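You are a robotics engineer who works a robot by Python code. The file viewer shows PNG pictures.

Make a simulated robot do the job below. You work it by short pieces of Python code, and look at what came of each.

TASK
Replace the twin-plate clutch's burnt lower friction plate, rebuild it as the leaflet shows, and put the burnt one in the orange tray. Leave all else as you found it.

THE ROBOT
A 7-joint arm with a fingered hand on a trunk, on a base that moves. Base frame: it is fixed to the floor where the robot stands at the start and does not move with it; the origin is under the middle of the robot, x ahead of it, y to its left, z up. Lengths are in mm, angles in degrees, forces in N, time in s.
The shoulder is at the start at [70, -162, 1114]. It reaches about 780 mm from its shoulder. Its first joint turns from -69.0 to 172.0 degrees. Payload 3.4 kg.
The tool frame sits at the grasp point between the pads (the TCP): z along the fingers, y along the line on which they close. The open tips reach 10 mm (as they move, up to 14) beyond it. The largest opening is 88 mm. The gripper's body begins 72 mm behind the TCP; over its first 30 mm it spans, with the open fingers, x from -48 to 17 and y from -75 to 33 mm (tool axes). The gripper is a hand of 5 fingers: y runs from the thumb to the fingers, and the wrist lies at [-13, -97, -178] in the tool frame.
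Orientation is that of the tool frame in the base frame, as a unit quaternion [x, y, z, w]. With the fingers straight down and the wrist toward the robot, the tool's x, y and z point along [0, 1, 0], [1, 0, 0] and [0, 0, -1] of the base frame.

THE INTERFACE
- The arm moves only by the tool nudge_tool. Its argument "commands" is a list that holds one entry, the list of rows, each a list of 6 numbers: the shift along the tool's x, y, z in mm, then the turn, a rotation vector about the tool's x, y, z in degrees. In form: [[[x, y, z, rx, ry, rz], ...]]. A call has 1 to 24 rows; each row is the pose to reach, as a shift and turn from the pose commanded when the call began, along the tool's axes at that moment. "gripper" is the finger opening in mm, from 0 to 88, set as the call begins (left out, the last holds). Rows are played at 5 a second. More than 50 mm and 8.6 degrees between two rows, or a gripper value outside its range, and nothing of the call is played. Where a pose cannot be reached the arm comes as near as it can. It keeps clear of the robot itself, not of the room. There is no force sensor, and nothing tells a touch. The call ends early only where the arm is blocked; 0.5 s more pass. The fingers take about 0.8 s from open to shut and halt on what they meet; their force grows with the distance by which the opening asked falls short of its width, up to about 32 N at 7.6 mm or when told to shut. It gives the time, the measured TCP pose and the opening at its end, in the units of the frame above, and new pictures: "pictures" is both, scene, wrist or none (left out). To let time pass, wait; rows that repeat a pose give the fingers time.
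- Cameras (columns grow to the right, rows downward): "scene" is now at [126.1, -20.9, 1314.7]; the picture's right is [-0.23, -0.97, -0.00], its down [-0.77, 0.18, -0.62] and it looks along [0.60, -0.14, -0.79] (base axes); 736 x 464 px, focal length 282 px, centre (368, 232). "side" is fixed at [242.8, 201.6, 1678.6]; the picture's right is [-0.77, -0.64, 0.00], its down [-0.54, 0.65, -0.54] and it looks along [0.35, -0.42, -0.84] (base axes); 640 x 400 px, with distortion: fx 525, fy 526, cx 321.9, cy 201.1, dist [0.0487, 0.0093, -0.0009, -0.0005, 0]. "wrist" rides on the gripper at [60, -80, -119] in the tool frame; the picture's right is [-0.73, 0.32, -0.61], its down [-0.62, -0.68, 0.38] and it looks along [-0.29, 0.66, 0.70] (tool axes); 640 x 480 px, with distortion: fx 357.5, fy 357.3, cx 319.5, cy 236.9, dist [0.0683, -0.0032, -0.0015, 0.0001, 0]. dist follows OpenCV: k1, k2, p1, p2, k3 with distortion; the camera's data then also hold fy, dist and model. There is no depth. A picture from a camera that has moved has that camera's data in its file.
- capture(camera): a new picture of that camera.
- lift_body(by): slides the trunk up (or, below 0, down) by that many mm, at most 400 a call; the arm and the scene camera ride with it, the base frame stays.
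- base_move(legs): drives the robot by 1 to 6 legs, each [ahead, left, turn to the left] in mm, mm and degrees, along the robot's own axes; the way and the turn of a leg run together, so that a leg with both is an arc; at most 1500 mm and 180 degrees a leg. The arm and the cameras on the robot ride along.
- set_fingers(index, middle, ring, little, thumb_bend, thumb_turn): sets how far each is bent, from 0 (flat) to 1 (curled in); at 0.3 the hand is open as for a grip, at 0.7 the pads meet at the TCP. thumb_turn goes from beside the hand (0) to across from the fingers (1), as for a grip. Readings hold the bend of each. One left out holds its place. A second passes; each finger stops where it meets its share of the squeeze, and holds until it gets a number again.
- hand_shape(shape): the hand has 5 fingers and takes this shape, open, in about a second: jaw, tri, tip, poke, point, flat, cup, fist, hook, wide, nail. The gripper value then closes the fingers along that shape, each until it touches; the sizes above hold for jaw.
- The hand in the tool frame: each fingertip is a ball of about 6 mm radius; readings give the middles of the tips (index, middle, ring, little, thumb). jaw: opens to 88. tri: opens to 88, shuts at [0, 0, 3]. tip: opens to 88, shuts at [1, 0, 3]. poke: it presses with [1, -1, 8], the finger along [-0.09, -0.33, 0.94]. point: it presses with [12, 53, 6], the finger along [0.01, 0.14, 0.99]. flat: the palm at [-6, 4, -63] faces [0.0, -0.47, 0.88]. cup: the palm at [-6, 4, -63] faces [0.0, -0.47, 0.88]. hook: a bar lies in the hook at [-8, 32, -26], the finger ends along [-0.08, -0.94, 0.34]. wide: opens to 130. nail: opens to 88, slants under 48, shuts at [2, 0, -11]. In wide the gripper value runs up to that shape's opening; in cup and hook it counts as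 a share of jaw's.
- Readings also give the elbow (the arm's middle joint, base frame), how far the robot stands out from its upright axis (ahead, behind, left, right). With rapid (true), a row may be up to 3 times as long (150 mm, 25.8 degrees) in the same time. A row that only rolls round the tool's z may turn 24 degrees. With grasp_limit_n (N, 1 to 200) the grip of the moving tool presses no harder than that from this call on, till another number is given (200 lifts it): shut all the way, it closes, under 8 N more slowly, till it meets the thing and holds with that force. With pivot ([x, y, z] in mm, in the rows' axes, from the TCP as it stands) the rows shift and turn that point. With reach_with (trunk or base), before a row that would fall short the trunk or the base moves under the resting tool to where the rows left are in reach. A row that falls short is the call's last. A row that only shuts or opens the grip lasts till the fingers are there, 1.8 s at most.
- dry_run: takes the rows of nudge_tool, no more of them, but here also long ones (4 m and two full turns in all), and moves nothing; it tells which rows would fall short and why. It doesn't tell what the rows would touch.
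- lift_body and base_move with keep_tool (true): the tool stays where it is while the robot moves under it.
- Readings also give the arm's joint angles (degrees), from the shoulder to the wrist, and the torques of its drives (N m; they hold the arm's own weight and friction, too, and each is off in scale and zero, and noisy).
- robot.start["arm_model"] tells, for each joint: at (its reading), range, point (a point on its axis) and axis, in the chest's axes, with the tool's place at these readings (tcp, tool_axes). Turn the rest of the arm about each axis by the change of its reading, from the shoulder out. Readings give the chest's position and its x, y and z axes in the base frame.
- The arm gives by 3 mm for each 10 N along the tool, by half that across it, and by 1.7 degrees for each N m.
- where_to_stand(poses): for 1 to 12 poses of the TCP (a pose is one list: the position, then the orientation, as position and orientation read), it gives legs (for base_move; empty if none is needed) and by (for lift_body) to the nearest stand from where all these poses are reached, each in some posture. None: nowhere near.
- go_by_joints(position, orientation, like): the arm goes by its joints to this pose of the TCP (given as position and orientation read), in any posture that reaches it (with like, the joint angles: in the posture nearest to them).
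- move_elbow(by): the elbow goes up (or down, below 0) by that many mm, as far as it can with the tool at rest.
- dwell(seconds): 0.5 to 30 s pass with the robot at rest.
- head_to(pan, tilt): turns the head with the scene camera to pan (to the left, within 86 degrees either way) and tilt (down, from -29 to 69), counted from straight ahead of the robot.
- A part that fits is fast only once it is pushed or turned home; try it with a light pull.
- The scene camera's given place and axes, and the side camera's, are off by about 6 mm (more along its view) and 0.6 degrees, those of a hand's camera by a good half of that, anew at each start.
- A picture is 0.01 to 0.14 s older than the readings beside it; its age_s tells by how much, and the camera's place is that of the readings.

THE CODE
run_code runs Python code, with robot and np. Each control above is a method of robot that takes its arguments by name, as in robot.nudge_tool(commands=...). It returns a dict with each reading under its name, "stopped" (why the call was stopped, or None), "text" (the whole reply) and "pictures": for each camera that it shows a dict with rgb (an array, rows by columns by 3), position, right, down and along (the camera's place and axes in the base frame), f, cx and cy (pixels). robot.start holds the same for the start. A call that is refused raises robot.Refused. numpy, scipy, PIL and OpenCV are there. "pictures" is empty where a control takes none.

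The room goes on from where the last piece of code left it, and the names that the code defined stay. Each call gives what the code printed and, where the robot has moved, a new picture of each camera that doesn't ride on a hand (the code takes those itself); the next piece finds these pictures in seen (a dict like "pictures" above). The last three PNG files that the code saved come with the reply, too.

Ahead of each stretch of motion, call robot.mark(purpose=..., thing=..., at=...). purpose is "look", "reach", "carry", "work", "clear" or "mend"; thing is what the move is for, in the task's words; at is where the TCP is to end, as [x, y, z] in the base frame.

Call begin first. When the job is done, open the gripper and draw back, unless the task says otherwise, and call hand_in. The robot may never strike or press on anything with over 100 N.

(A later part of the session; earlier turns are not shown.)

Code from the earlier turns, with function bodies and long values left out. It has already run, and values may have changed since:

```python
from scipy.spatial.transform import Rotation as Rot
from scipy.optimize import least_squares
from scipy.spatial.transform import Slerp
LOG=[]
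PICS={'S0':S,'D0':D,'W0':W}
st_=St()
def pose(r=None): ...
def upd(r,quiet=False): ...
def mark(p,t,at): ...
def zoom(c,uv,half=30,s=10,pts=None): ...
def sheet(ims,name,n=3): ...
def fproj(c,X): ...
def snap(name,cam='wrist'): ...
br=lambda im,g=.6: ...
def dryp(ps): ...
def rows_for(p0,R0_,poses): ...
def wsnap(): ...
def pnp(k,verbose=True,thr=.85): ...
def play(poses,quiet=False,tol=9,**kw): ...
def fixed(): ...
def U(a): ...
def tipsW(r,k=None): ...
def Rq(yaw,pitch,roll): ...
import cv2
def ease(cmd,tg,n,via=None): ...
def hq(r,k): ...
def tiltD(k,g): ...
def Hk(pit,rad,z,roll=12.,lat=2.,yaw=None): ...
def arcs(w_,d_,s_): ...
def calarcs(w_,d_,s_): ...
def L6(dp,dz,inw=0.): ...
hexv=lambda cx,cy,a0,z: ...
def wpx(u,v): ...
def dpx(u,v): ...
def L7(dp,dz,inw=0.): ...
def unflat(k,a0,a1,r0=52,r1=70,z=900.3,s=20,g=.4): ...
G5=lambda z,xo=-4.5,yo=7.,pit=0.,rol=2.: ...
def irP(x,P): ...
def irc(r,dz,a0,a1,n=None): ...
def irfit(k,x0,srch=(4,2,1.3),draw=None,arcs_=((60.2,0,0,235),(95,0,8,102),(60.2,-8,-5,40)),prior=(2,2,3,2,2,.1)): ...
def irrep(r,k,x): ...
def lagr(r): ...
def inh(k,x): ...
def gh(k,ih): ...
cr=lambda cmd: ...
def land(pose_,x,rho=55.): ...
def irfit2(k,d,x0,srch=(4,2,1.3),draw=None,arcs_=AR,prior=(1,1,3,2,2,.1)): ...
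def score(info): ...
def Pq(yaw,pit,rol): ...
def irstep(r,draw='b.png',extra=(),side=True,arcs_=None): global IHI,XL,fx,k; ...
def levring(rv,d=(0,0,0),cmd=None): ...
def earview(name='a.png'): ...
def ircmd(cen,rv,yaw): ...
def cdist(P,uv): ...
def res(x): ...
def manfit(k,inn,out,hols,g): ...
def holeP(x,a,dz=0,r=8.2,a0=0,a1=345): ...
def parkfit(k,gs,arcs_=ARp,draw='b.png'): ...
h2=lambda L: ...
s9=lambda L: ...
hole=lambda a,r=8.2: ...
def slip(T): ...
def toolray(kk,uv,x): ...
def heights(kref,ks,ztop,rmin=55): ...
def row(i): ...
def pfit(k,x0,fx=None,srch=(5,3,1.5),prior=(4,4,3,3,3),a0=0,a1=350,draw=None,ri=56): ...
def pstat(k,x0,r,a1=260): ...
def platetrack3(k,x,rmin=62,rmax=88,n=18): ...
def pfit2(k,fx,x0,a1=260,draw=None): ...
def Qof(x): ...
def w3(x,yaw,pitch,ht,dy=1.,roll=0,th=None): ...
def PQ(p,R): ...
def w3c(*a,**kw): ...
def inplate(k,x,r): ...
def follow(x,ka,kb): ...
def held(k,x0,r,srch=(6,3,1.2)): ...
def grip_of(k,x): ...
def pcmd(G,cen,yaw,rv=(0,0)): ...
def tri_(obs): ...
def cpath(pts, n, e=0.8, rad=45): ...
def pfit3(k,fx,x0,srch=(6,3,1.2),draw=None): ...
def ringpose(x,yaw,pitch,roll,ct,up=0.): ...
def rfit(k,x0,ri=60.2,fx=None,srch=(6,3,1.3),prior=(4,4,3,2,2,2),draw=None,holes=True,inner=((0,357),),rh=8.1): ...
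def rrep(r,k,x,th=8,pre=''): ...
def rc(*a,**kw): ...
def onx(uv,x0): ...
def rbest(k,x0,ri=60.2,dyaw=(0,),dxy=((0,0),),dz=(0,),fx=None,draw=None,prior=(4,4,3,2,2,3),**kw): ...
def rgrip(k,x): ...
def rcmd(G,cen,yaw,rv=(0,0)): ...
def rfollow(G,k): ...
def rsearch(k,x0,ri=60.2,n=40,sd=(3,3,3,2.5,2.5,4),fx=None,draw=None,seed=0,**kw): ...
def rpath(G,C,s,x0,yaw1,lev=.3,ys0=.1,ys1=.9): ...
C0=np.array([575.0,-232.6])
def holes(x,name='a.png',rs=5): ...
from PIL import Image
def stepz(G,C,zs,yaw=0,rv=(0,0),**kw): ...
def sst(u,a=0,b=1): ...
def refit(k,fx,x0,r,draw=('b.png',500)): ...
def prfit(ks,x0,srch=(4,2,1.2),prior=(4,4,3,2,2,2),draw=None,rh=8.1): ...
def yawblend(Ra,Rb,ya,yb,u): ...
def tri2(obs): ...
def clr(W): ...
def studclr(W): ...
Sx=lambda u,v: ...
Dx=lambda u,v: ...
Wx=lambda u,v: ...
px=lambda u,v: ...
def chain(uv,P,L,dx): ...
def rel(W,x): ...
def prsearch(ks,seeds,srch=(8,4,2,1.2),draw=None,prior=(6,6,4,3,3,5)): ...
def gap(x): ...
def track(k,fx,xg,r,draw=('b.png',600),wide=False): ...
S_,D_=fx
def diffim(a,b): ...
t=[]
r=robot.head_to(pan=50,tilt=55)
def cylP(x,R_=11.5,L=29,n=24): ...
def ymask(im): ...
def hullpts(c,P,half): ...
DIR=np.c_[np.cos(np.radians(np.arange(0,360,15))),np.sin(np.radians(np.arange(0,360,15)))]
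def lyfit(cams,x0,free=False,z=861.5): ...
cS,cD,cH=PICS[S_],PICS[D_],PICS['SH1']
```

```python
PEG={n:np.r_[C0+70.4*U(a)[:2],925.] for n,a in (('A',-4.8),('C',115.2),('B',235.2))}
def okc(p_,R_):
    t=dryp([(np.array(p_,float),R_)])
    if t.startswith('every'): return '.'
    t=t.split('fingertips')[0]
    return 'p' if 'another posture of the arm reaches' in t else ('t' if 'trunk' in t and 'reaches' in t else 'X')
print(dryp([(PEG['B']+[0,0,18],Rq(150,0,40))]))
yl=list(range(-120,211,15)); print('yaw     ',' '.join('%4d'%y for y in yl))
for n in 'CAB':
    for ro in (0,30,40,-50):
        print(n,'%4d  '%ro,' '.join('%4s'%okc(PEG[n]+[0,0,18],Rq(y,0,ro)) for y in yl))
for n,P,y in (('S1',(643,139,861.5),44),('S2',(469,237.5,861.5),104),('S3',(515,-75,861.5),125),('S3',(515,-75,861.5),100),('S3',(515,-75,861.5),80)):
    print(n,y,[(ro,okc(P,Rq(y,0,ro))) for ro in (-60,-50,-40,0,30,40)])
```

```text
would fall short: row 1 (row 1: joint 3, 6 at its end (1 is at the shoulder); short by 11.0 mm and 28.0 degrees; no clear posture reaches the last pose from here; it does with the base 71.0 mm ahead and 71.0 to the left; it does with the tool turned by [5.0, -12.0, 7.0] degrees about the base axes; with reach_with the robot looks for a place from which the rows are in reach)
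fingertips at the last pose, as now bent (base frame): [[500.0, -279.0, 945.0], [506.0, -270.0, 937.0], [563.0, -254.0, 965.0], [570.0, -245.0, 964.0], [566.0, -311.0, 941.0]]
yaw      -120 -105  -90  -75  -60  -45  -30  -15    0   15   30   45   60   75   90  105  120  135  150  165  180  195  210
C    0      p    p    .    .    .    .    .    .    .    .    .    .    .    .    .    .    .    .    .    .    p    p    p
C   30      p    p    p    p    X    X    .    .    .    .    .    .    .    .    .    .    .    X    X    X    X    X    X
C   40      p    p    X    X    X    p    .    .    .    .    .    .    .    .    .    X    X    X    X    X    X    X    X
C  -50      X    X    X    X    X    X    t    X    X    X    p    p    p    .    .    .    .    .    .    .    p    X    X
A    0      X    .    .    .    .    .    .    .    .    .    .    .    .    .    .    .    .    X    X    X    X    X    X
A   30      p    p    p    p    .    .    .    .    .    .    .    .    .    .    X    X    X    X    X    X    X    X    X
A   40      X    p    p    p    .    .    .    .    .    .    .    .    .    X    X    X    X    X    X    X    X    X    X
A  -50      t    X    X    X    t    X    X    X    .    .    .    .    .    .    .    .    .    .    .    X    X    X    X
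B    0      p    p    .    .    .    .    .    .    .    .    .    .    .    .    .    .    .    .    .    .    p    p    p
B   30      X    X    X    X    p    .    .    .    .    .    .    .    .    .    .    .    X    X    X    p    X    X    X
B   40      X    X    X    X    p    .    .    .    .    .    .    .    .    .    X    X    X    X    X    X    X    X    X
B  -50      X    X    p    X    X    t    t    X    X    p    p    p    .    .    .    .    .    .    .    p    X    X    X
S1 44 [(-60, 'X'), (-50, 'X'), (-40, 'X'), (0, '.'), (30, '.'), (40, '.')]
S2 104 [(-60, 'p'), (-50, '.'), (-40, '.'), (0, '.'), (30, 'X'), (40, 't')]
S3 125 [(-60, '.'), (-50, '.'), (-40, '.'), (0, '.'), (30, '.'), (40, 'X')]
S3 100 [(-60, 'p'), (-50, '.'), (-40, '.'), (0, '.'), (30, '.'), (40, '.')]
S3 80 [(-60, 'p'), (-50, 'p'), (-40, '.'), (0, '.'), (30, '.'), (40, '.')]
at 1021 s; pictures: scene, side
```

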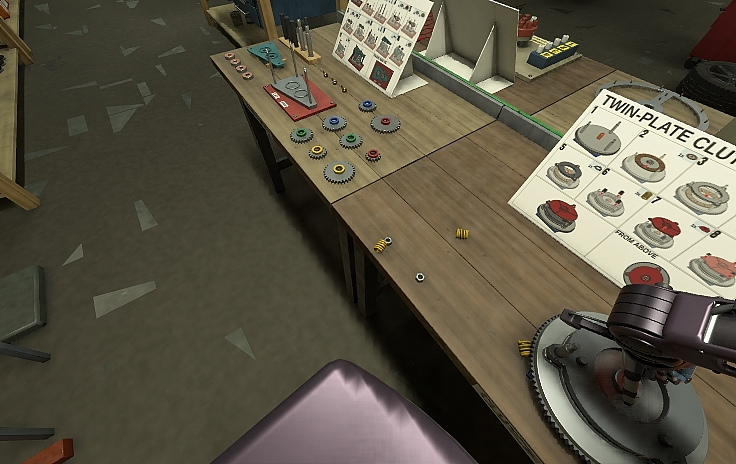

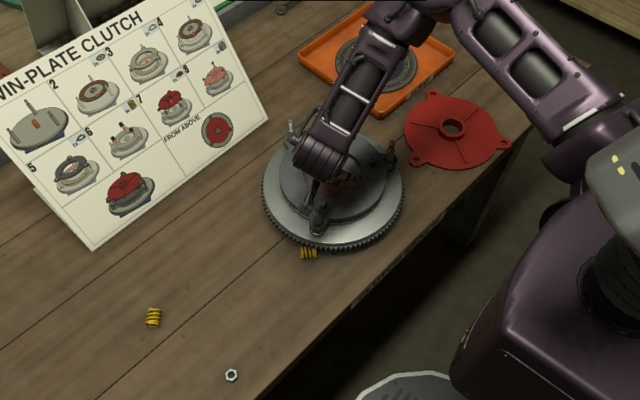

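```python
TM=np.array([0,0,3.])
def tp(P,yaw,roll,back=0,pitch=0):
    R_=Rq(yaw,pitch,roll); return (np.array(P,float)-R_@(TM+[0,0,back]),R_)
S3=np.array([528,-107.7,861.5])
for yw in (30,35,45):
    print(yw,[(ro,okc(*tp(S3,yw,ro)),okc(*tp(S3,yw,ro,45))) for ro in (-30,-35,-40,-45,-50)])
print('S2',[(ro,okc(*tp((469,237.5,861.5),104,ro)),okc(*tp((469,237.5,861.5),104,ro,45))) for ro in (-50,-53,-56,-60)])
for P in ((520,-15,861.5),(540,20,861.5),(560,0,861.5)):
  for yw in (95,105,115): print('S3b',P,yw,[(ro,okc(*tp(P,yw,ro))) for ro in (-52,-56,-60)],(tp(P,yw,-56)[0]+tp(P,yw,-56)[1]@[60,-80,-119]).round())
for yw in (90,95,100,105): print('B',yw,[(ro,okc(*tp(PEG['B']+[0,0,18],yw,ro)),okc(*tp(PEG['B']+[0,0,70],yw,ro))) for ro in (30,34,38)])
```

```text
30 [(-30, '.', '.'), (-35, 'p', '.'), (-40, 'p', 'X'), (-45, 'p', 'X'), (-50, 'p', 'X')]
35 [(-30, '.', '.'), (-35, 'p', '.'), (-40, 'p', 'X'), (-45, 'p', 'p'), (-50, 'p', 'p')]
45 [(-30, '.', '.'), (-35, '.', 'p'), (-40, 'p', 'p'), (-45, 'p', 'p'), (-50, 'p', 'p')]
S2 [(-50, '.', '.'), (-53, '.', 'p'), (-56, 'p', 'p'), (-60, 'p', 'p')]
S3b (520, -15, 861.5) 95 [(-52, 'p'), (-56, 'p'), (-60, 'p')] [ 393. -106.  880.]
S3b (520, -15, 861.5) 105 [(-52, '.'), (-56, 'p'), (-60, 'p')] [ 411. -127.  880.]
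S3b (520, -15, 861.5) 115 [(-52, '.'), (-56, '.'), (-60, 'p')] [ 432. -144.  880.]
S3b (540, 20, 861.5) 95 [(-52, '.'), (-56, 'p'), (-60, 'p')] [413. -71. 880.]
S3b (540, 20, 861.5) 105 [(-52, '.'), (-56, '.'), (-60, 'p')] [431. -92. 880.]
S3b (540, 20, 861.5) 115 [(-52, '.'), (-56, '.'), (-60, 'p')] [ 452. -109.  880.]
S3b (560, 0, 861.5) 95 [(-52, '.'), (-56, '.'), (-60, 'p')] [433. -91. 880.]
S3b (560, 0, 861.5) 105 [(-52, '.'), (-56, '.'), (-60, 'p')] [ 451. -112.  880.]
S3b (560, 0, 861.5) 115 [(-52, '.'), (-56, '.'), (-60, '.')] [ 472. -129.  880.]
B 90 [(30, '.', '.'), (34, '.', '.'), (38, '.', 'X')]
B 95 [(30, '.', '.'), (34, '.', '.'), (38, 'X', 'X')]
B 100 [(30, '.', '.'), (34, '.', 'X'), (38, 'X', 'X')]
B 105 [(30, '.', 'X'), (34, 'X', 'X'), (38, 'X', 'X')]
at 1021 s; pictures: scene, side
```

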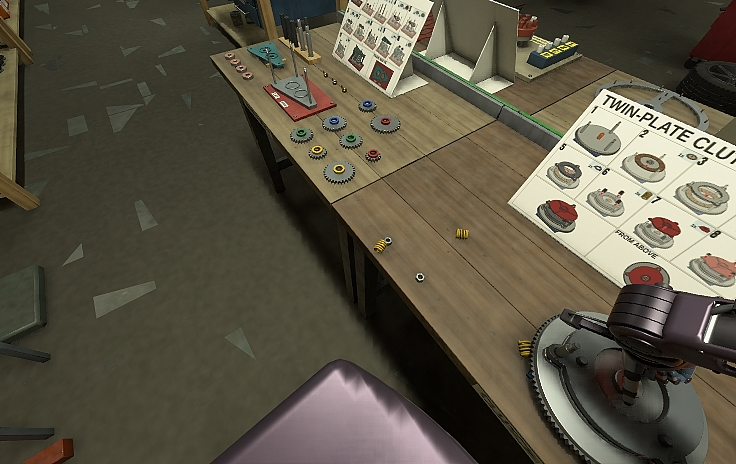

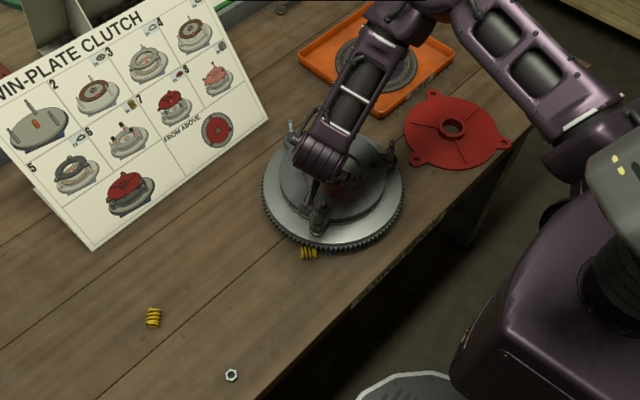

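```python
import inspect
print(pose()[0], st_.cmd[0], st_.r['joint angles'], st_.r['fingertips'], st_.r['finger_gap'])
print(PEG, TM)
a,b=fixed(); k=wsnap()
Image.fromarray(PICS[a]['rgb']).resize((1472,928),Image.BICUBIC).save('a.png')
Image.fromarray(PICS[b]['rgb']).resize((1280,800),Image.BICUBIC).save('b.png')
Image.fromarray(PICS[k]['rgb']).save('c.png')
print(a,b,k)
```

```text
[ 570.7 -233.5  938.5] [ 570.69 -233.72  938.01] [108.9, 17.5, -141.8, 111.8, 67.2, -74.1, 92.2] [[7.0, 36.1, 4.0], [-7.6, 36.2, 2.6], [-20.6, -5.9, -46.3], [-29.8, -6.6, -52.1], [0.3, -37.2, 3.2]] 61.7
{'A': array([ 645.15, -238.49,  925.  ]), 'C': array([ 545.03, -168.9 ,  925.  ]), 'B': array([ 534.82, -290.41,  925.  ])} [0. 0. 3.]
S179 D179 W502
at 1021 s; pictures: a.png, b.png, c.png
```

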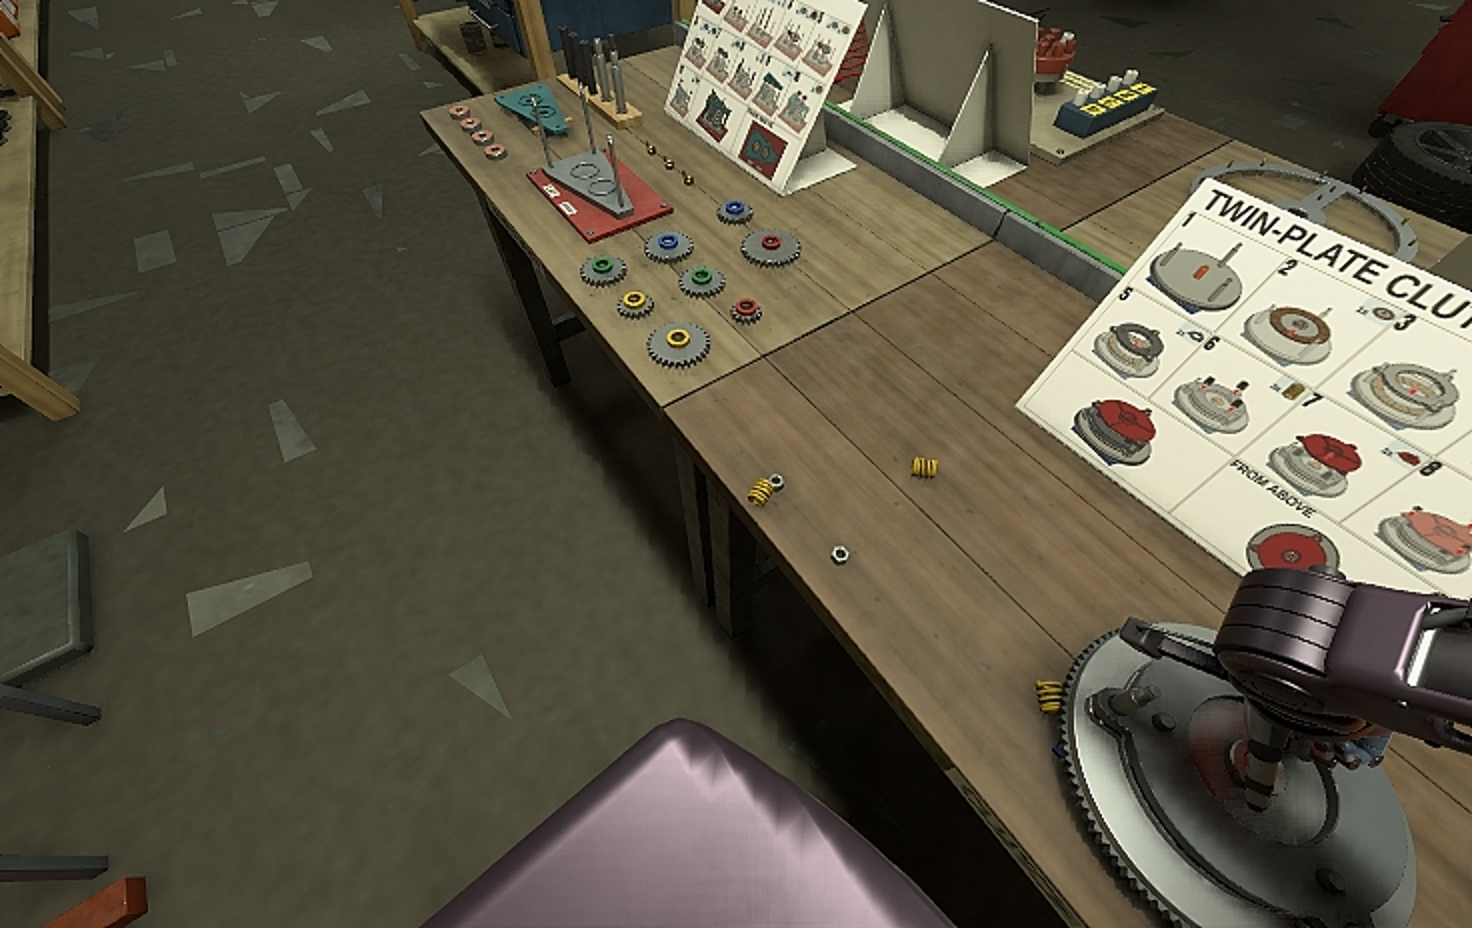

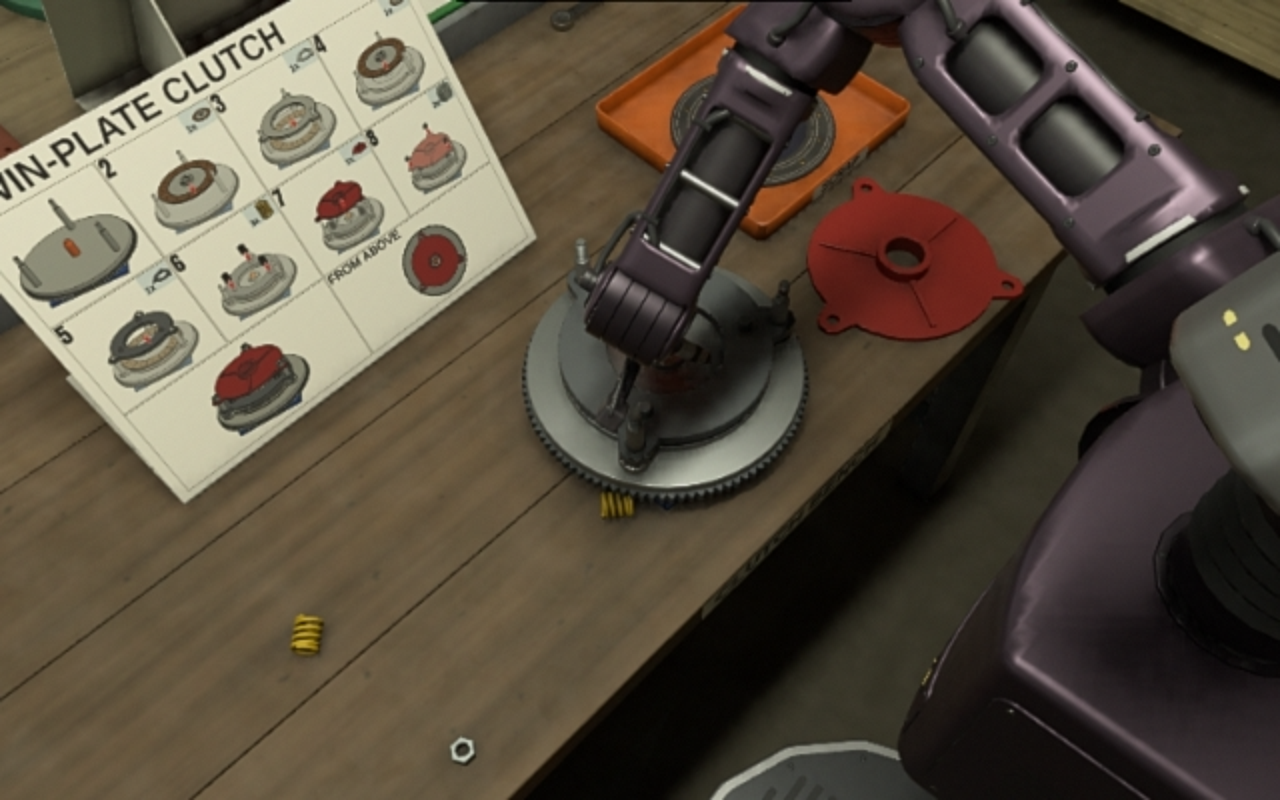

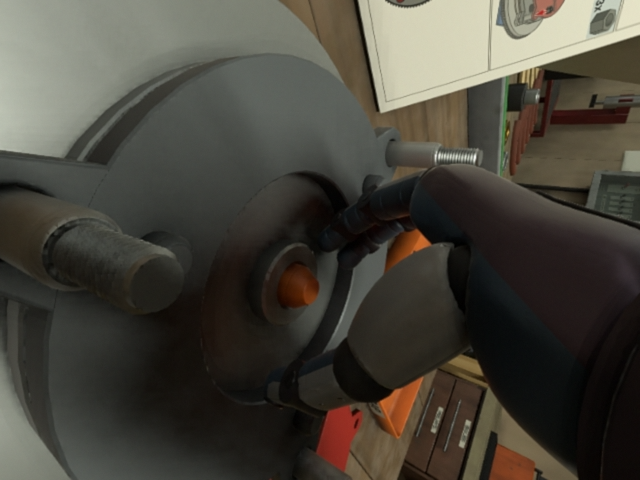

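```python
S1=np.array([643,138.7,861.5])
tg=tp(S1+[0,0,42],44,42,back=10)
p0,R0=st_.cmd
pts,s=cpath([p0,p0+[0,3,85],[625,40,1010],tg[0]],18,e=.7,rad=70)
ps=[]
for P_,u in zip(pts,s):
    w=sst(np.clip((u-.03)/.92,0,1)) if True else u
    w=np.clip((u-.04)/.96,0,1)
    ps.append((P_,Rq(-8+52*w,0,-33+75*w)))
rows=np.array(rows_for(*st_.cmd,ps))
prev=st_.cmd
for p_,R_ in ps:
    W=np.array(st_.r['fingertips'])@R_.T+p_
    print(np.round(p_),round(np.linalg.norm(p_-prev[0])),round(np.degrees(Rot.from_matrix(R_@prev[1].T).magnitude()),1),np.round(p_+R_@[60,-80,-119]),round(studclr(W)))
    prev=(p_,R_)
print(dryp(ps))
```

```text
[ 571. -233.  949.] 11 12.2 [ 507. -108. 1016.] 60
[ 571. -232.  965.] 16 1.6 [ 505. -110. 1034.] 60
[ 572. -227.  985.] 21 4.2 [ 501. -112. 1061.] 60
[ 574. -214. 1005.] 24 5.1 [ 497. -108. 1089.] 65
[ 579. -190. 1017.] 28 5.7 [ 496.  -96. 1110.] 54
[ 585. -160. 1020.] 31 6.3 [ 498.  -80. 1120.] 38
[ 591. -128. 1018.] 33 6.7 [ 500.  -64. 1127.] 33
[ 598.  -94. 1016.] 34 7.0 [ 505.  -48. 1132.] 47
[ 605.  -60. 1015.] 35 7.1 [ 513.  -32. 1137.] 72
[ 612.  -26. 1013.] 35 7.1 [ 522.  -17. 1140.] 101
[ 618.    7. 1008.] 34 7.0 [ 534.   -2. 1138.] 131
[625.  37. 997.] 33 6.7 [ 547.   12. 1130.] 157
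[631.  62. 982.] 31 6.3 [ 562.   23. 1115.] 181
[636.  83. 964.] 28 5.7 [ 576.   31. 1097.] 202
[641. 100. 947.] 25 5.1 [ 589.   37. 1079.] 218
[644. 114. 932.] 21 4.2 [ 600.   43. 1063.] 232
[647. 125. 921.] 16 3.3 [ 609.   48. 1050.] 242
[649. 132. 913.] 11 2.2 [ 616.   52. 1042.] 249
every row is in reach
fingertips at the last pose, as now bent (base frame): [[670.0, 163.0, 915.0], [677.0, 155.0, 907.0], [677.0, 95.0, 933.0], [684.0, 86.0, 932.0], [621.0, 108.0, 912.0]]
at 1021 s; pictures: scene, side
```

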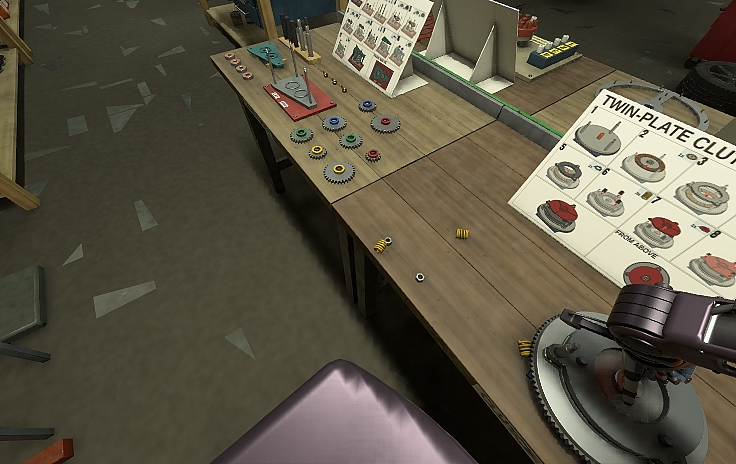

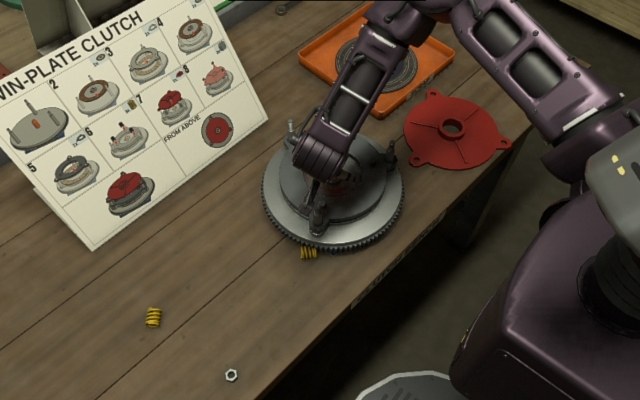

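```python
def rollpath(cmd,pts,R1,n,a=.04,b=1.,e=.7,rad=70):
    P,s=cpath([cmd[0]]+list(pts),n,e=e,rad=rad); sl=Slerp([0,1],Rot.from_matrix([cmd[1],R1]))
    return [(p_,sl(np.clip((u-a)/(b-a),0,1)).as_matrix()) for p_,u in zip(P,s)]
def chk(ps,cmd=None,show=True):
    prev=cmd or st_.cmd; mx=[0,0]
    for p_,R_ in ps:
        W=np.array(st_.r['fingertips'])@R_.T+p_
        d=np.linalg.norm(p_-prev[0]); an=np.degrees(Rot.from_matrix(R_@prev[1].T).magnitude()); mx=[max(mx[0],d),max(mx[1],an)]
        if show: print(np.round(p_),round(d),round(an,1),'cam',np.round(p_+R_@[60,-80,-119]),'stud',round(studclr(W)),'zmin',round(W[:,2].min()))
        prev=(p_,R_)
    return np.round(mx,1)
ps=rollpath(st_.cmd,[p0+[0,3,90],[625,40,1010],tg[0]],tg[1],18,a=.06)
print(chk(ps,show=False)); t=dryp(ps); print(t)
if t.startswith('every'):
    mark('reach','first spring',tg[0]); play(ps)
    r=upd(robot.hand_shape(shape='tip')); print(r['fingertips'])
    k=wsnap(); Image.fromarray(PICS[k]['rgb']).resize((1280,960),Image.BICUBIC).save('c.png'); print(k)
```

```text
[35.1  6.8]
every row is in reach
fingertips at the last pose, as now bent (base frame): [[670.0, 163.0, 915.0], [677.0, 155.0, 907.0], [677.0, 95.0, 933.0], [684.0, 86.0, 932.0], [621.0, 108.0, 912.0]]
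t=1025.9 p [649.8 132.7 914.5] yaw 44.0 z-ax [-26.92  27.81] gap 61.8 q [66.7, -3.4, -84.5, 39.1, 121.0, -43.7, -13.1]  
   err [0.76 0.26 1.34] [ 0.28  0.42 -0.05]
t=1026.8 p [649.6 133.  914.5] yaw 43.9 z-ax [-26.98  27.75] gap 80.9 q [66.7, -3.5, -84.5, 39.1, 121.0, -43.7, -13.1]  
[[1.7, 48.3, 2.5], [-8.9, -3.0, -36.7], [-20.6, -5.9, -46.3], [-29.8, -6.6, -52.1], [0.6, -49.5, 1.0]]
W503
at 1027 s; pictures: scene, side, c.png
```

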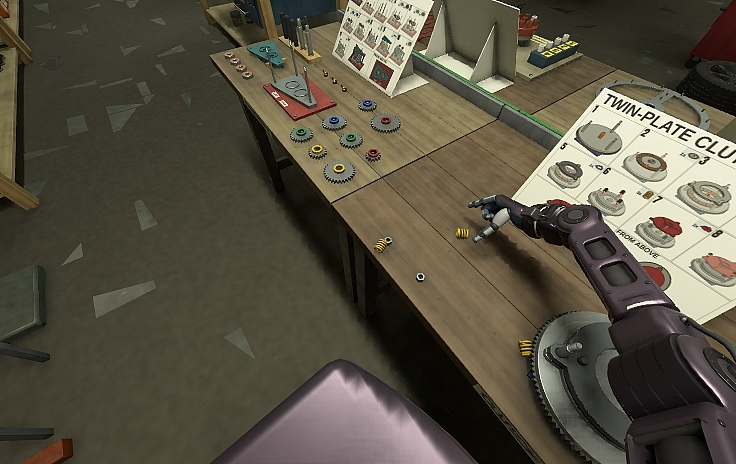

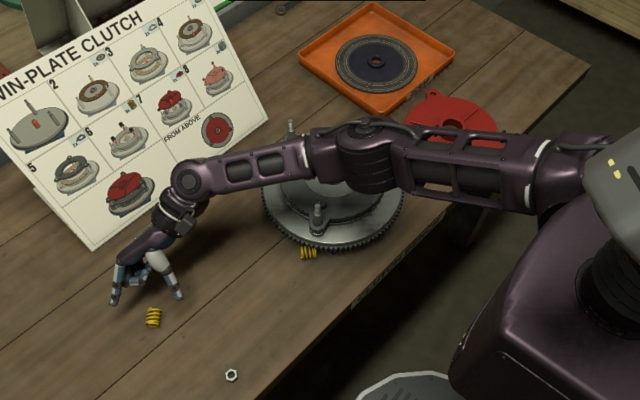

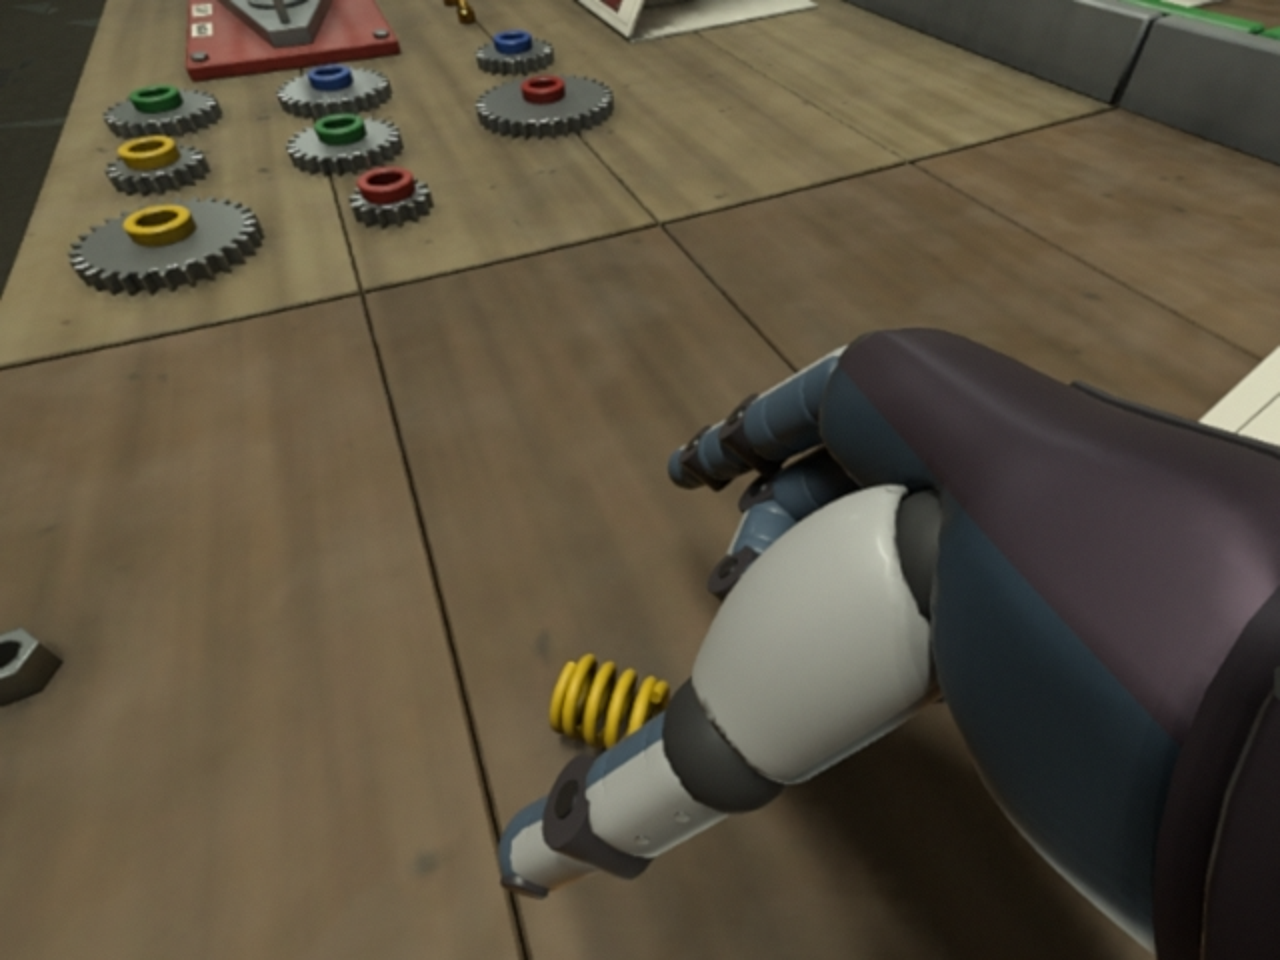

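```python
print({k_:v for k_,v in st_.r.items() if k_ not in('pictures','text')})
c=PICS[k]
X=cylP(np.r_[S1,134],10.8,27.5)
uv=fproj(c,X); print(uv.mean(0))
a,b=fixed()
sheet([zoom(c,uv.mean(0),45,8,uv),zoom(PICS[b],fproj(PICS[b],X).mean(0),18,20,fproj(PICS[b],X))],'a.png',2)
p,R=pose(); print('wrist',p+R@[-13,-97,-178])
```

```text
{'stopped': None, 'time': 1026.8, 'position': [649.6, 133.0, 914.5], 'orientation': [0.365, 0.857, 0.14, -0.334], 'finger_gap': 80.9, 'shape': 'tip', 'bend': [0.3, 0.9, 0.95, 0.96, 0.35, 0.99], 'fingertips': [[1.7, 48.3, 2.5], [-8.9, -3.0, -36.7], [-20.6, -5.9, -46.3], [-29.8, -6.6, -52.1], [0.6, -49.5, 1.0]], 'joint angles': [66.7, -3.5, -84.5, 39.1, 121.0, -43.7, -13.1], 'joint torques': [11.69, -2.17, 0.23, 1.09, 0.42, 0.22, -0.04], 'elbow': [469.6, -182.5, 1108.2], 'trunk travel left (down, up)': [-714.0, 226.0], 'robot x, y, heading': [115.7, -66.7, 0.1], 'stands out': [608.0, 261.0, 261.0, 261.0], 'chest position': [118.0, -68.5, 1228.8], 'chest axes': [[1.0, 0.0004, -0.0012], [-0.0004, 1.0, 0.0005], [0.0012, -0.0005, 1.0]], 'head pan, tilt': [50.0, 54.9]}
[306.16 351.77]
wrist [ 670.2   -27.46 1037.35]
at 1030 s; pictures: a.png
```

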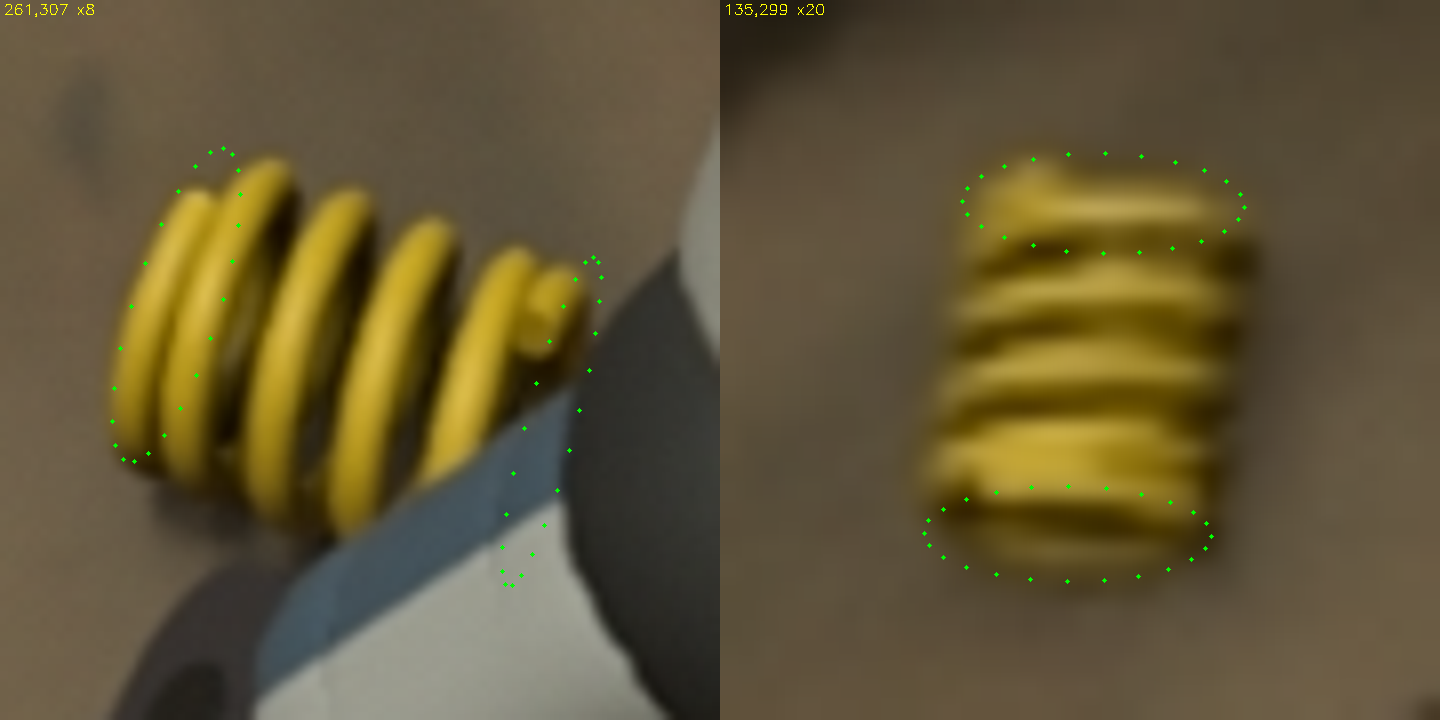

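```python
for sh in ('tip','tri'):
    seen_=set()
    for L_ in LOG:
        if L_.get('shape')==sh:
            g=round(L_['finger_gap']/3)
            if g not in seen_ and L_['finger_gap']<45:
                seen_.add(g); print(sh,L_['time'],L_['finger_gap'],L_['fingertips'][0],L_['fingertips'][1],L_['fingertips'][4])
```

```text
tip 299.4 29.4 [0.1, 19.2, 2.9] [-7.1, -4.0, -40.4] [-0.7, -21.3, 1.4]
tip 301.6 14.9 [0.5, 11.2, 3.1] [-7.6, -2.9, -42.9] [0.2, -12.4, 2.3]
tip 310.8 13.2 [0.2, 11.2, 4.3] [-6.9, -2.8, -45.4] [-0.5, -13.9, 2.3]
tip 316.9 22.1 [-0.3, 17.1, 4.1] [-7.1, -3.1, -41.3] [1.4, -17.8, 2.5]
tip 350.8 19.4 [0.0, 15.4, 3.3] [-7.3, -2.5, -39.7] [-0.3, -16.8, 2.4]
tip 353.3 24.5 [-0.2, 19.2, 3.2] [-6.8, -2.6, -38.4] [-0.2, -19.4, 3.8]
tip 560.2 27.8 [0.4, 20.0, 2.8] [-7.2, -3.3, -40.0] [0.4, -20.6, 3.4]
tip 564.1 10.0 [0.0, 12.7, 3.6] [-7.2, -3.3, -40.0] [0.2, -12.6, 3.2]
tri 11.1 29.2 [6.8, 21.0, 3.9] [-6.6, 21.0, 2.4] [0.5, -21.5, 2.9]
tri 13.5 0.9 [8.2, 3.8, 4.4] [-6.4, 9.9, 3.7] [-0.2, -7.8, 3.0]
tri 17.2 24.3 [7.3, 16.4, 2.8] [-8.3, 17.9, 3.3] [0.6, -15.0, 1.7]
tri 18.9 7.8 [6.3, 5.4, 3.6] [-7.6, 7.0, 3.0] [-1.2, -12.3, 1.9]
tri 19.7 5.9 [8.7, 5.3, 4.5] [-7.2, 6.2, 4.3] [-1.1, -12.2, 1.1]
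tri 21.2 14.1 [8.3, 13.2, 4.4] [-5.6, 13.7, 4.1] [-1.6, -12.4, 1.5]
tri 23.1 12.4 [6.5, 9.7, 2.8] [-7.0, 8.6, 2.0] [-0.7, -8.7, 1.3]
tri 24.7 25.8 [7.3, 18.4, 3.1] [-7.5, 17.7, 2.8] [-0.2, -20.4, 3.0]
tri 30.8 18.7 [8.0, 15.5, 2.7] [-6.8, 13.6, 1.2] [-0.2, -15.9, 3.6]
tri 223.7 44.8 [7.8, 29.8, 4.2] [-8.3, 27.9, 3.2] [-0.9, -28.5, 4.0]
tri 262.3 39.0 [8.6, 23.9, 2.9] [-7.1, 23.4, 2.9] [-0.5, -28.2, 2.4]
tri 263.1 32.2 [7.7, 20.0, 3.0] [-8.1, 20.6, 2.4] [-0.3, -24.8, 2.3]
tri 263.8 21.9 [10.6, 20.2, 3.3] [-12.2, 16.5, 1.7] [-0.1, -22.4, 2.6]
tri 265.5 2.4 [7.3, 2.9, 3.0] [-7.4, 4.3, 3.4] [-1.2, -5.3, -0.2]
tri 856.6 34.7 [8.0, 20.8, 3.5] [-7.0, 21.4, 3.7] [-0.6, -27.1, 1.7]
at 1030 s; pictures: none, as the robot has not moved
```

```python
G=S1-2.5*np.r_[U(134)[:2],0]; G[2]=860.2
tg=tp(G,44,42)
ps=ease(st_.cmd,tg,7); print(dryp(ps))
mark('reach','first spring',tg[0]); r=play(ps,gripper=36,grasp_limit_n=10)
k=wsnap(); print(tipsW(r),tipsW(r,k),r['elbow'])
c=PICS[k]; uv=fproj(c,X); T=tipsW(r,k)[[0,4]]
sheet([zoom(c,uv.mean(0),70,6,np.vstack([uv,fproj(c,T)]))],'a.png',1)
```

```text
every row is in reach
fingertips at the last pose, as now bent (base frame): [[679.0, 170.0, 861.0], [666.0, 111.0, 887.0], [674.0, 98.0, 883.0], [681.0, 90.0, 881.0], [609.0, 101.0, 862.0]]
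t=1033.8 p [644.6 135.  863.2] yaw 44.0 z-ax [-26.92  27.81] gap 36.1 q [61.6, -14.5, -77.4, 14.5, 123.6, -49.5, -31.7]  
   err [-1.53 -0.46  0.77] [ 0.28  0.42 -0.05]
[[660.2 152.7 861.1]
 [664.  109.6 887.6]
 [672.6  97.5 883.4]
 [679.7  88.7 880.2]
 [625.6 118.6 862.3]] [[660.3 152.3 860.6]
 [664.  109.3 887.1]
 [672.6  97.1 883. ]
 [679.7  88.3 879.7]
 [625.7 118.4 861.9]] [447.3, -125.5, 1093.3]
at 1034 s; pictures: scene, side, a.png
```

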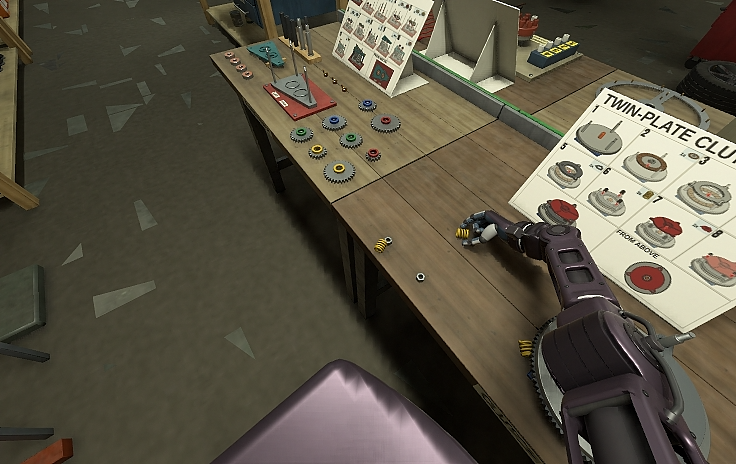

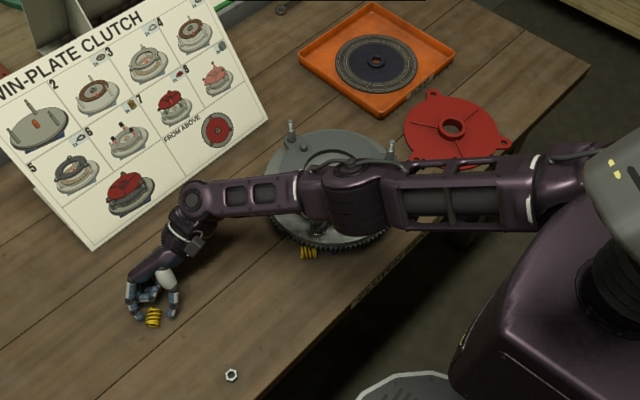

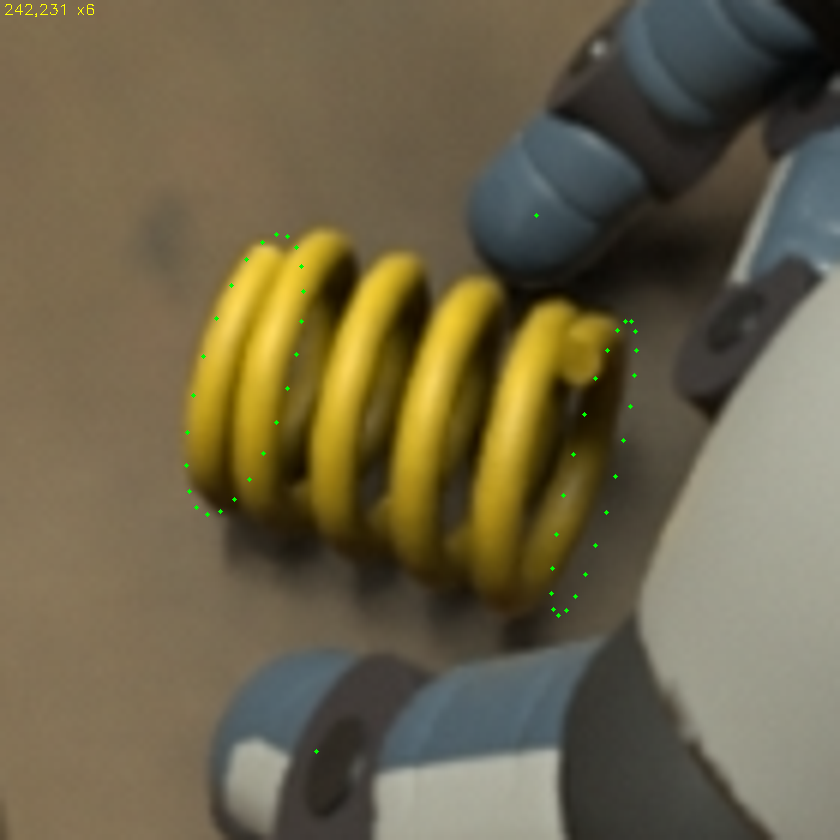

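```python
kS1=k
def helix(ph,r=9.3,N=5.,H=24.,fl=.5,n=160):
    t=np.linspace(0,N,n); z=np.clip((t-fl)/(N-2*fl),0,1)*H-H/2 if fl>0 else t/N*H-H/2
    a=2*np.pi*t+np.radians(ph); return np.c_[r*np.cos(a),r*np.sin(a),z]
def hel2(ph,r,N,H,e,n=200):
    # end turns with reduced pitch e (share), half a turn long
    t=np.linspace(0,N,n); pit=np.where((t<.5)|(t>N-.5),e,1.); z=np.r_[0,np.cumsum((pit[1:]+pit[:-1])/2)]; z=z/z[-1]*H-H/2
    a=2*np.pi*t+np.radians(ph); return np.c_[r*np.cos(a),r*np.sin(a),z]
def axR(az,el):
    z=np.array([np.cos(np.radians(el))*np.cos(np.radians(az)),np.cos(np.radians(el))*np.sin(np.radians(az)),np.sin(np.radians(el))]); y=np.cross([0,0,1],z); y/=np.linalg.norm(y); return np.c_[np.cross(y,z),y,z]
from scipy.spatial import cKDTree
def smask(c,W,w,px):
    uv=fproj(c,W); d=(W-c['position'])@c['along']; rad=w*c['f']/d
    dd,i=cKDTree(uv).query(px); return np.clip(.5+(rad[i]-dd)/1.2,0,1)
c=PICS[kS1]; f_=c['rgb'].astype(float)
u0,v0=262,258; sub=f_[v0:v0+90,u0:u0+100]
sat=(sub[...,1]-sub[...,2])/(sub[...,1]+4)
Image.fromarray(np.hstack([np.array(Image.fromarray(br(sub.astype('u1'),.5)).resize((700,630),Image.BICUBIC)),np.array(Image.fromarray(np.clip(sat*255,0,255).astype('u1')).resize((700,630),Image.BICUBIC).convert('RGB'))])).save('a.png')
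print(np.round(sat[40,::3],2))
```

```text
[0.23 0.23 0.23 0.28 0.68 0.8  0.95 0.77 0.78 0.84 0.54 0.77 0.69 0.77 0.59 0.93 0.72 0.59 0.76 0.75 0.9  0.66 0.56 0.75 0.9  0.25 0.81 0.73 0.19
 0.19 0.18 0.17 0.3  0.35]
at 1034 s; pictures: a.png
```

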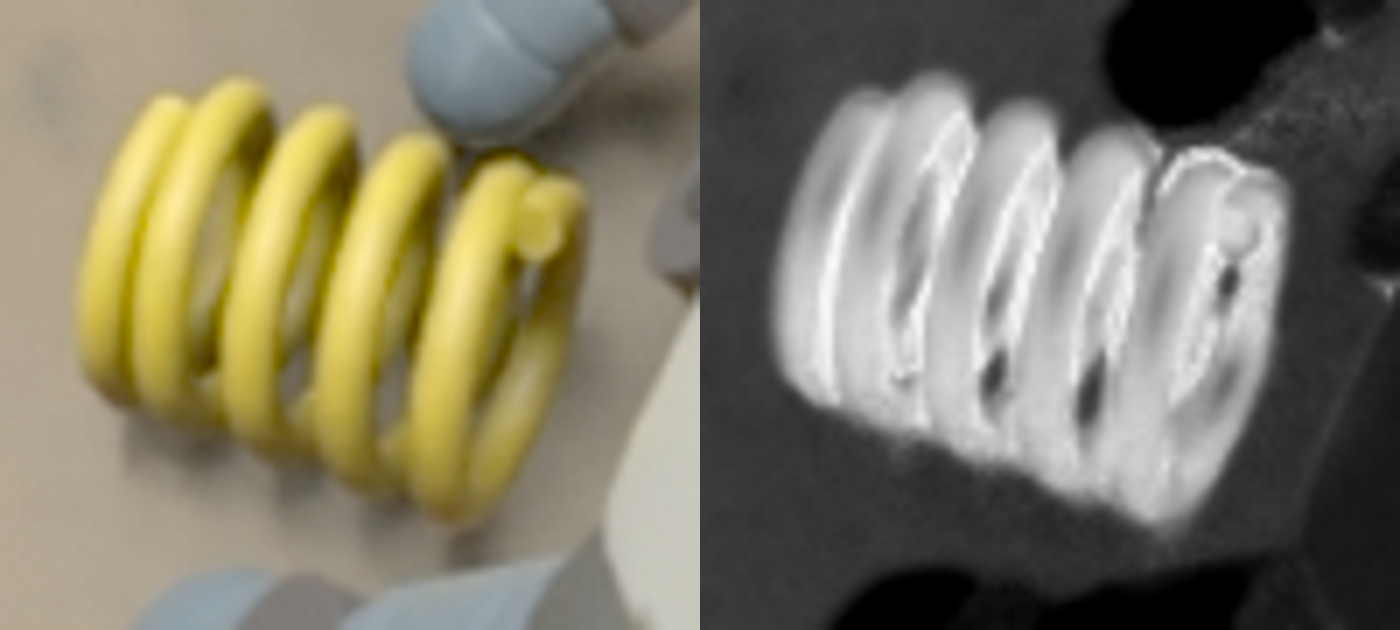

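```python
def satm(im):
    f=im.astype(float); s=(f[...,1]-f[...,2])/(f[...,1]+4); return np.clip((s-.33)/.34,0,1)*(f[...,1]>.55*f[...,0])
def pxgrid(c,P,half):
    u=fproj(c,np.array(P,float)[None])[0]; u0,v0=int(u[0]),int(u[1]); g=np.mgrid[max(v0-half,0):min(v0+half,c['rgb'].shape[0]),max(u0-half,0):min(u0+half,c['rgb'].shape[1])]
    return np.c_[g[1].ravel(),g[0].ravel()]
px=pxgrid(c,S1,55); M=satm(c['rgb'])[px[:,1],px[:,0]]
def spW(y,hand=1):
    x,y_,az,ph,r,N,H,e,w=y; Hh=hel2(ph,r,N,H,e); Hh[:,1]*=hand
    return Hh@axR(az,0).T+[x,y_,850+r+w]
res=[]
for hand in (1,-1):
  for ph in range(0,360,60):
    o=least_squares(lambda y:smask(c,spW(y,hand),y[8],px)-M,[643,139,134,ph,9.2,5,23,.3,1.7],x_scale=[1,1,3,30,.5,.1,1,.2,.2],diff_step=None,loss='soft_l1',f_scale=.3,max_nfev=25)
    res.append((o.cost,hand,o.x)); print(hand,ph,round(o.cost,1),np.round(o.x,2))
best=min(res,key=lambda r:r[0]); W=spW(best[2],best[1])
sheet([zoom(c,fproj(c,W).mean(0),55,8,fproj(c,W))],'a.png',1)
```

```text
1 0 55.1 [642.86 139.33 132.44 -20.08   6.12   5.01  16.69  -0.83   5.23]
1 60 54.5 [642.34 140.03 132.1   57.24   4.95   5.05  18.35  -0.2    6.3 ]
1 120 60.5 [642.7  139.63 132.29 152.9    8.62   5.    22.29  -0.1    2.73]
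1 180 40.3 [642.63 139.74 131.42 206.51   8.92   4.97  22.7    0.     2.42]
1 240 44.4 [642.59 139.74 131.55 237.04   8.82   5.01  22.74   0.06   2.48]
1 300 46.3 [642.51 139.82 131.41 236.78   8.33   5.18  22.2    0.03   2.93]
-1 0 53.6 [642.87 139.27 132.6  -11.22   7.49   5.11  18.92  -0.66   3.79]
-1 60 49.7 [643.01 139.2  131.83  33.35   7.13   5.04  17.82  -0.85   4.16]
-1 120 54.1 [642.48 139.94 131.16 125.34   5.96   4.97  20.    -0.05   5.27]
-1 180 55.6 [642.06 140.31 131.79 215.67   6.99   4.9   19.42  -0.47   4.26]
-1 240 50.2 [642.53 139.83 132.18 285.86   6.88   4.98  20.05   0.08   4.43]
-1 300 50.4 [642.56 139.88 131.86 299.19   7.03   5.07  20.34   0.06   4.23]
at 1034 s; pictures: a.png
```

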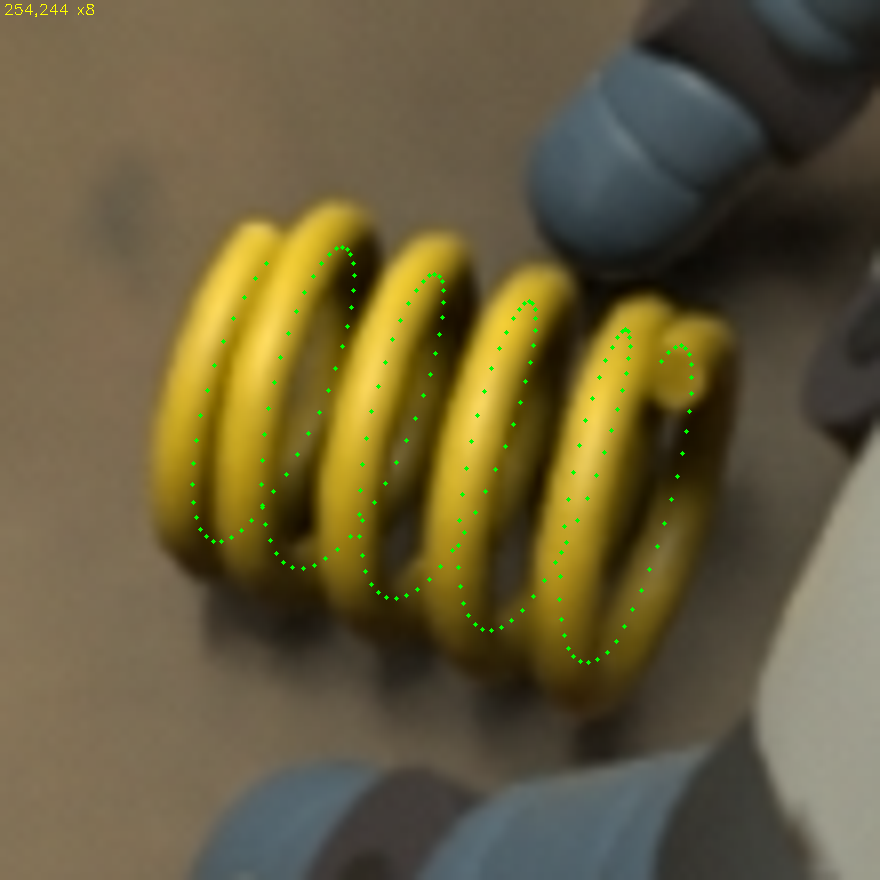

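```python
p,R=st_.cmd
G2=G+2.5*np.r_[U(42)[:2],0]; tg=tp(G2,42,42)
r=play([tg,tg,tg],gripper=14,grasp_limit_n=10); print(r['fingertips'])
k=wsnap(); c=PICS[k]; print(tipsW(r,k)[[0,4]])
sheet([zoom(c,fproj(c,W).mean(0),70,6,fproj(c,W))],'a.png',1)
```

```text
t=1034.9 p [647.3 137.5 862.6] yaw 42.0 z-ax [-26.1   28.72] gap 19.2 q [61.0, -11.7, -78.8, 21.0, 122.1, -45.7, -26.4]  
   err [-0.64  0.42  0.17] [ 0.29  0.61 -0.02]
[[0.0, 14.2, 3.1], [-6.8, -3.4, -40.7], [-21.6, -6.0, -48.3], [-30.6, -7.5, -53.1], [-0.3, -16.9, 1.5]]
[[656.7 147.6 861.1]
 [634.4 125.9 862.3]]
at 1035 s; pictures: scene, side, a.png
```

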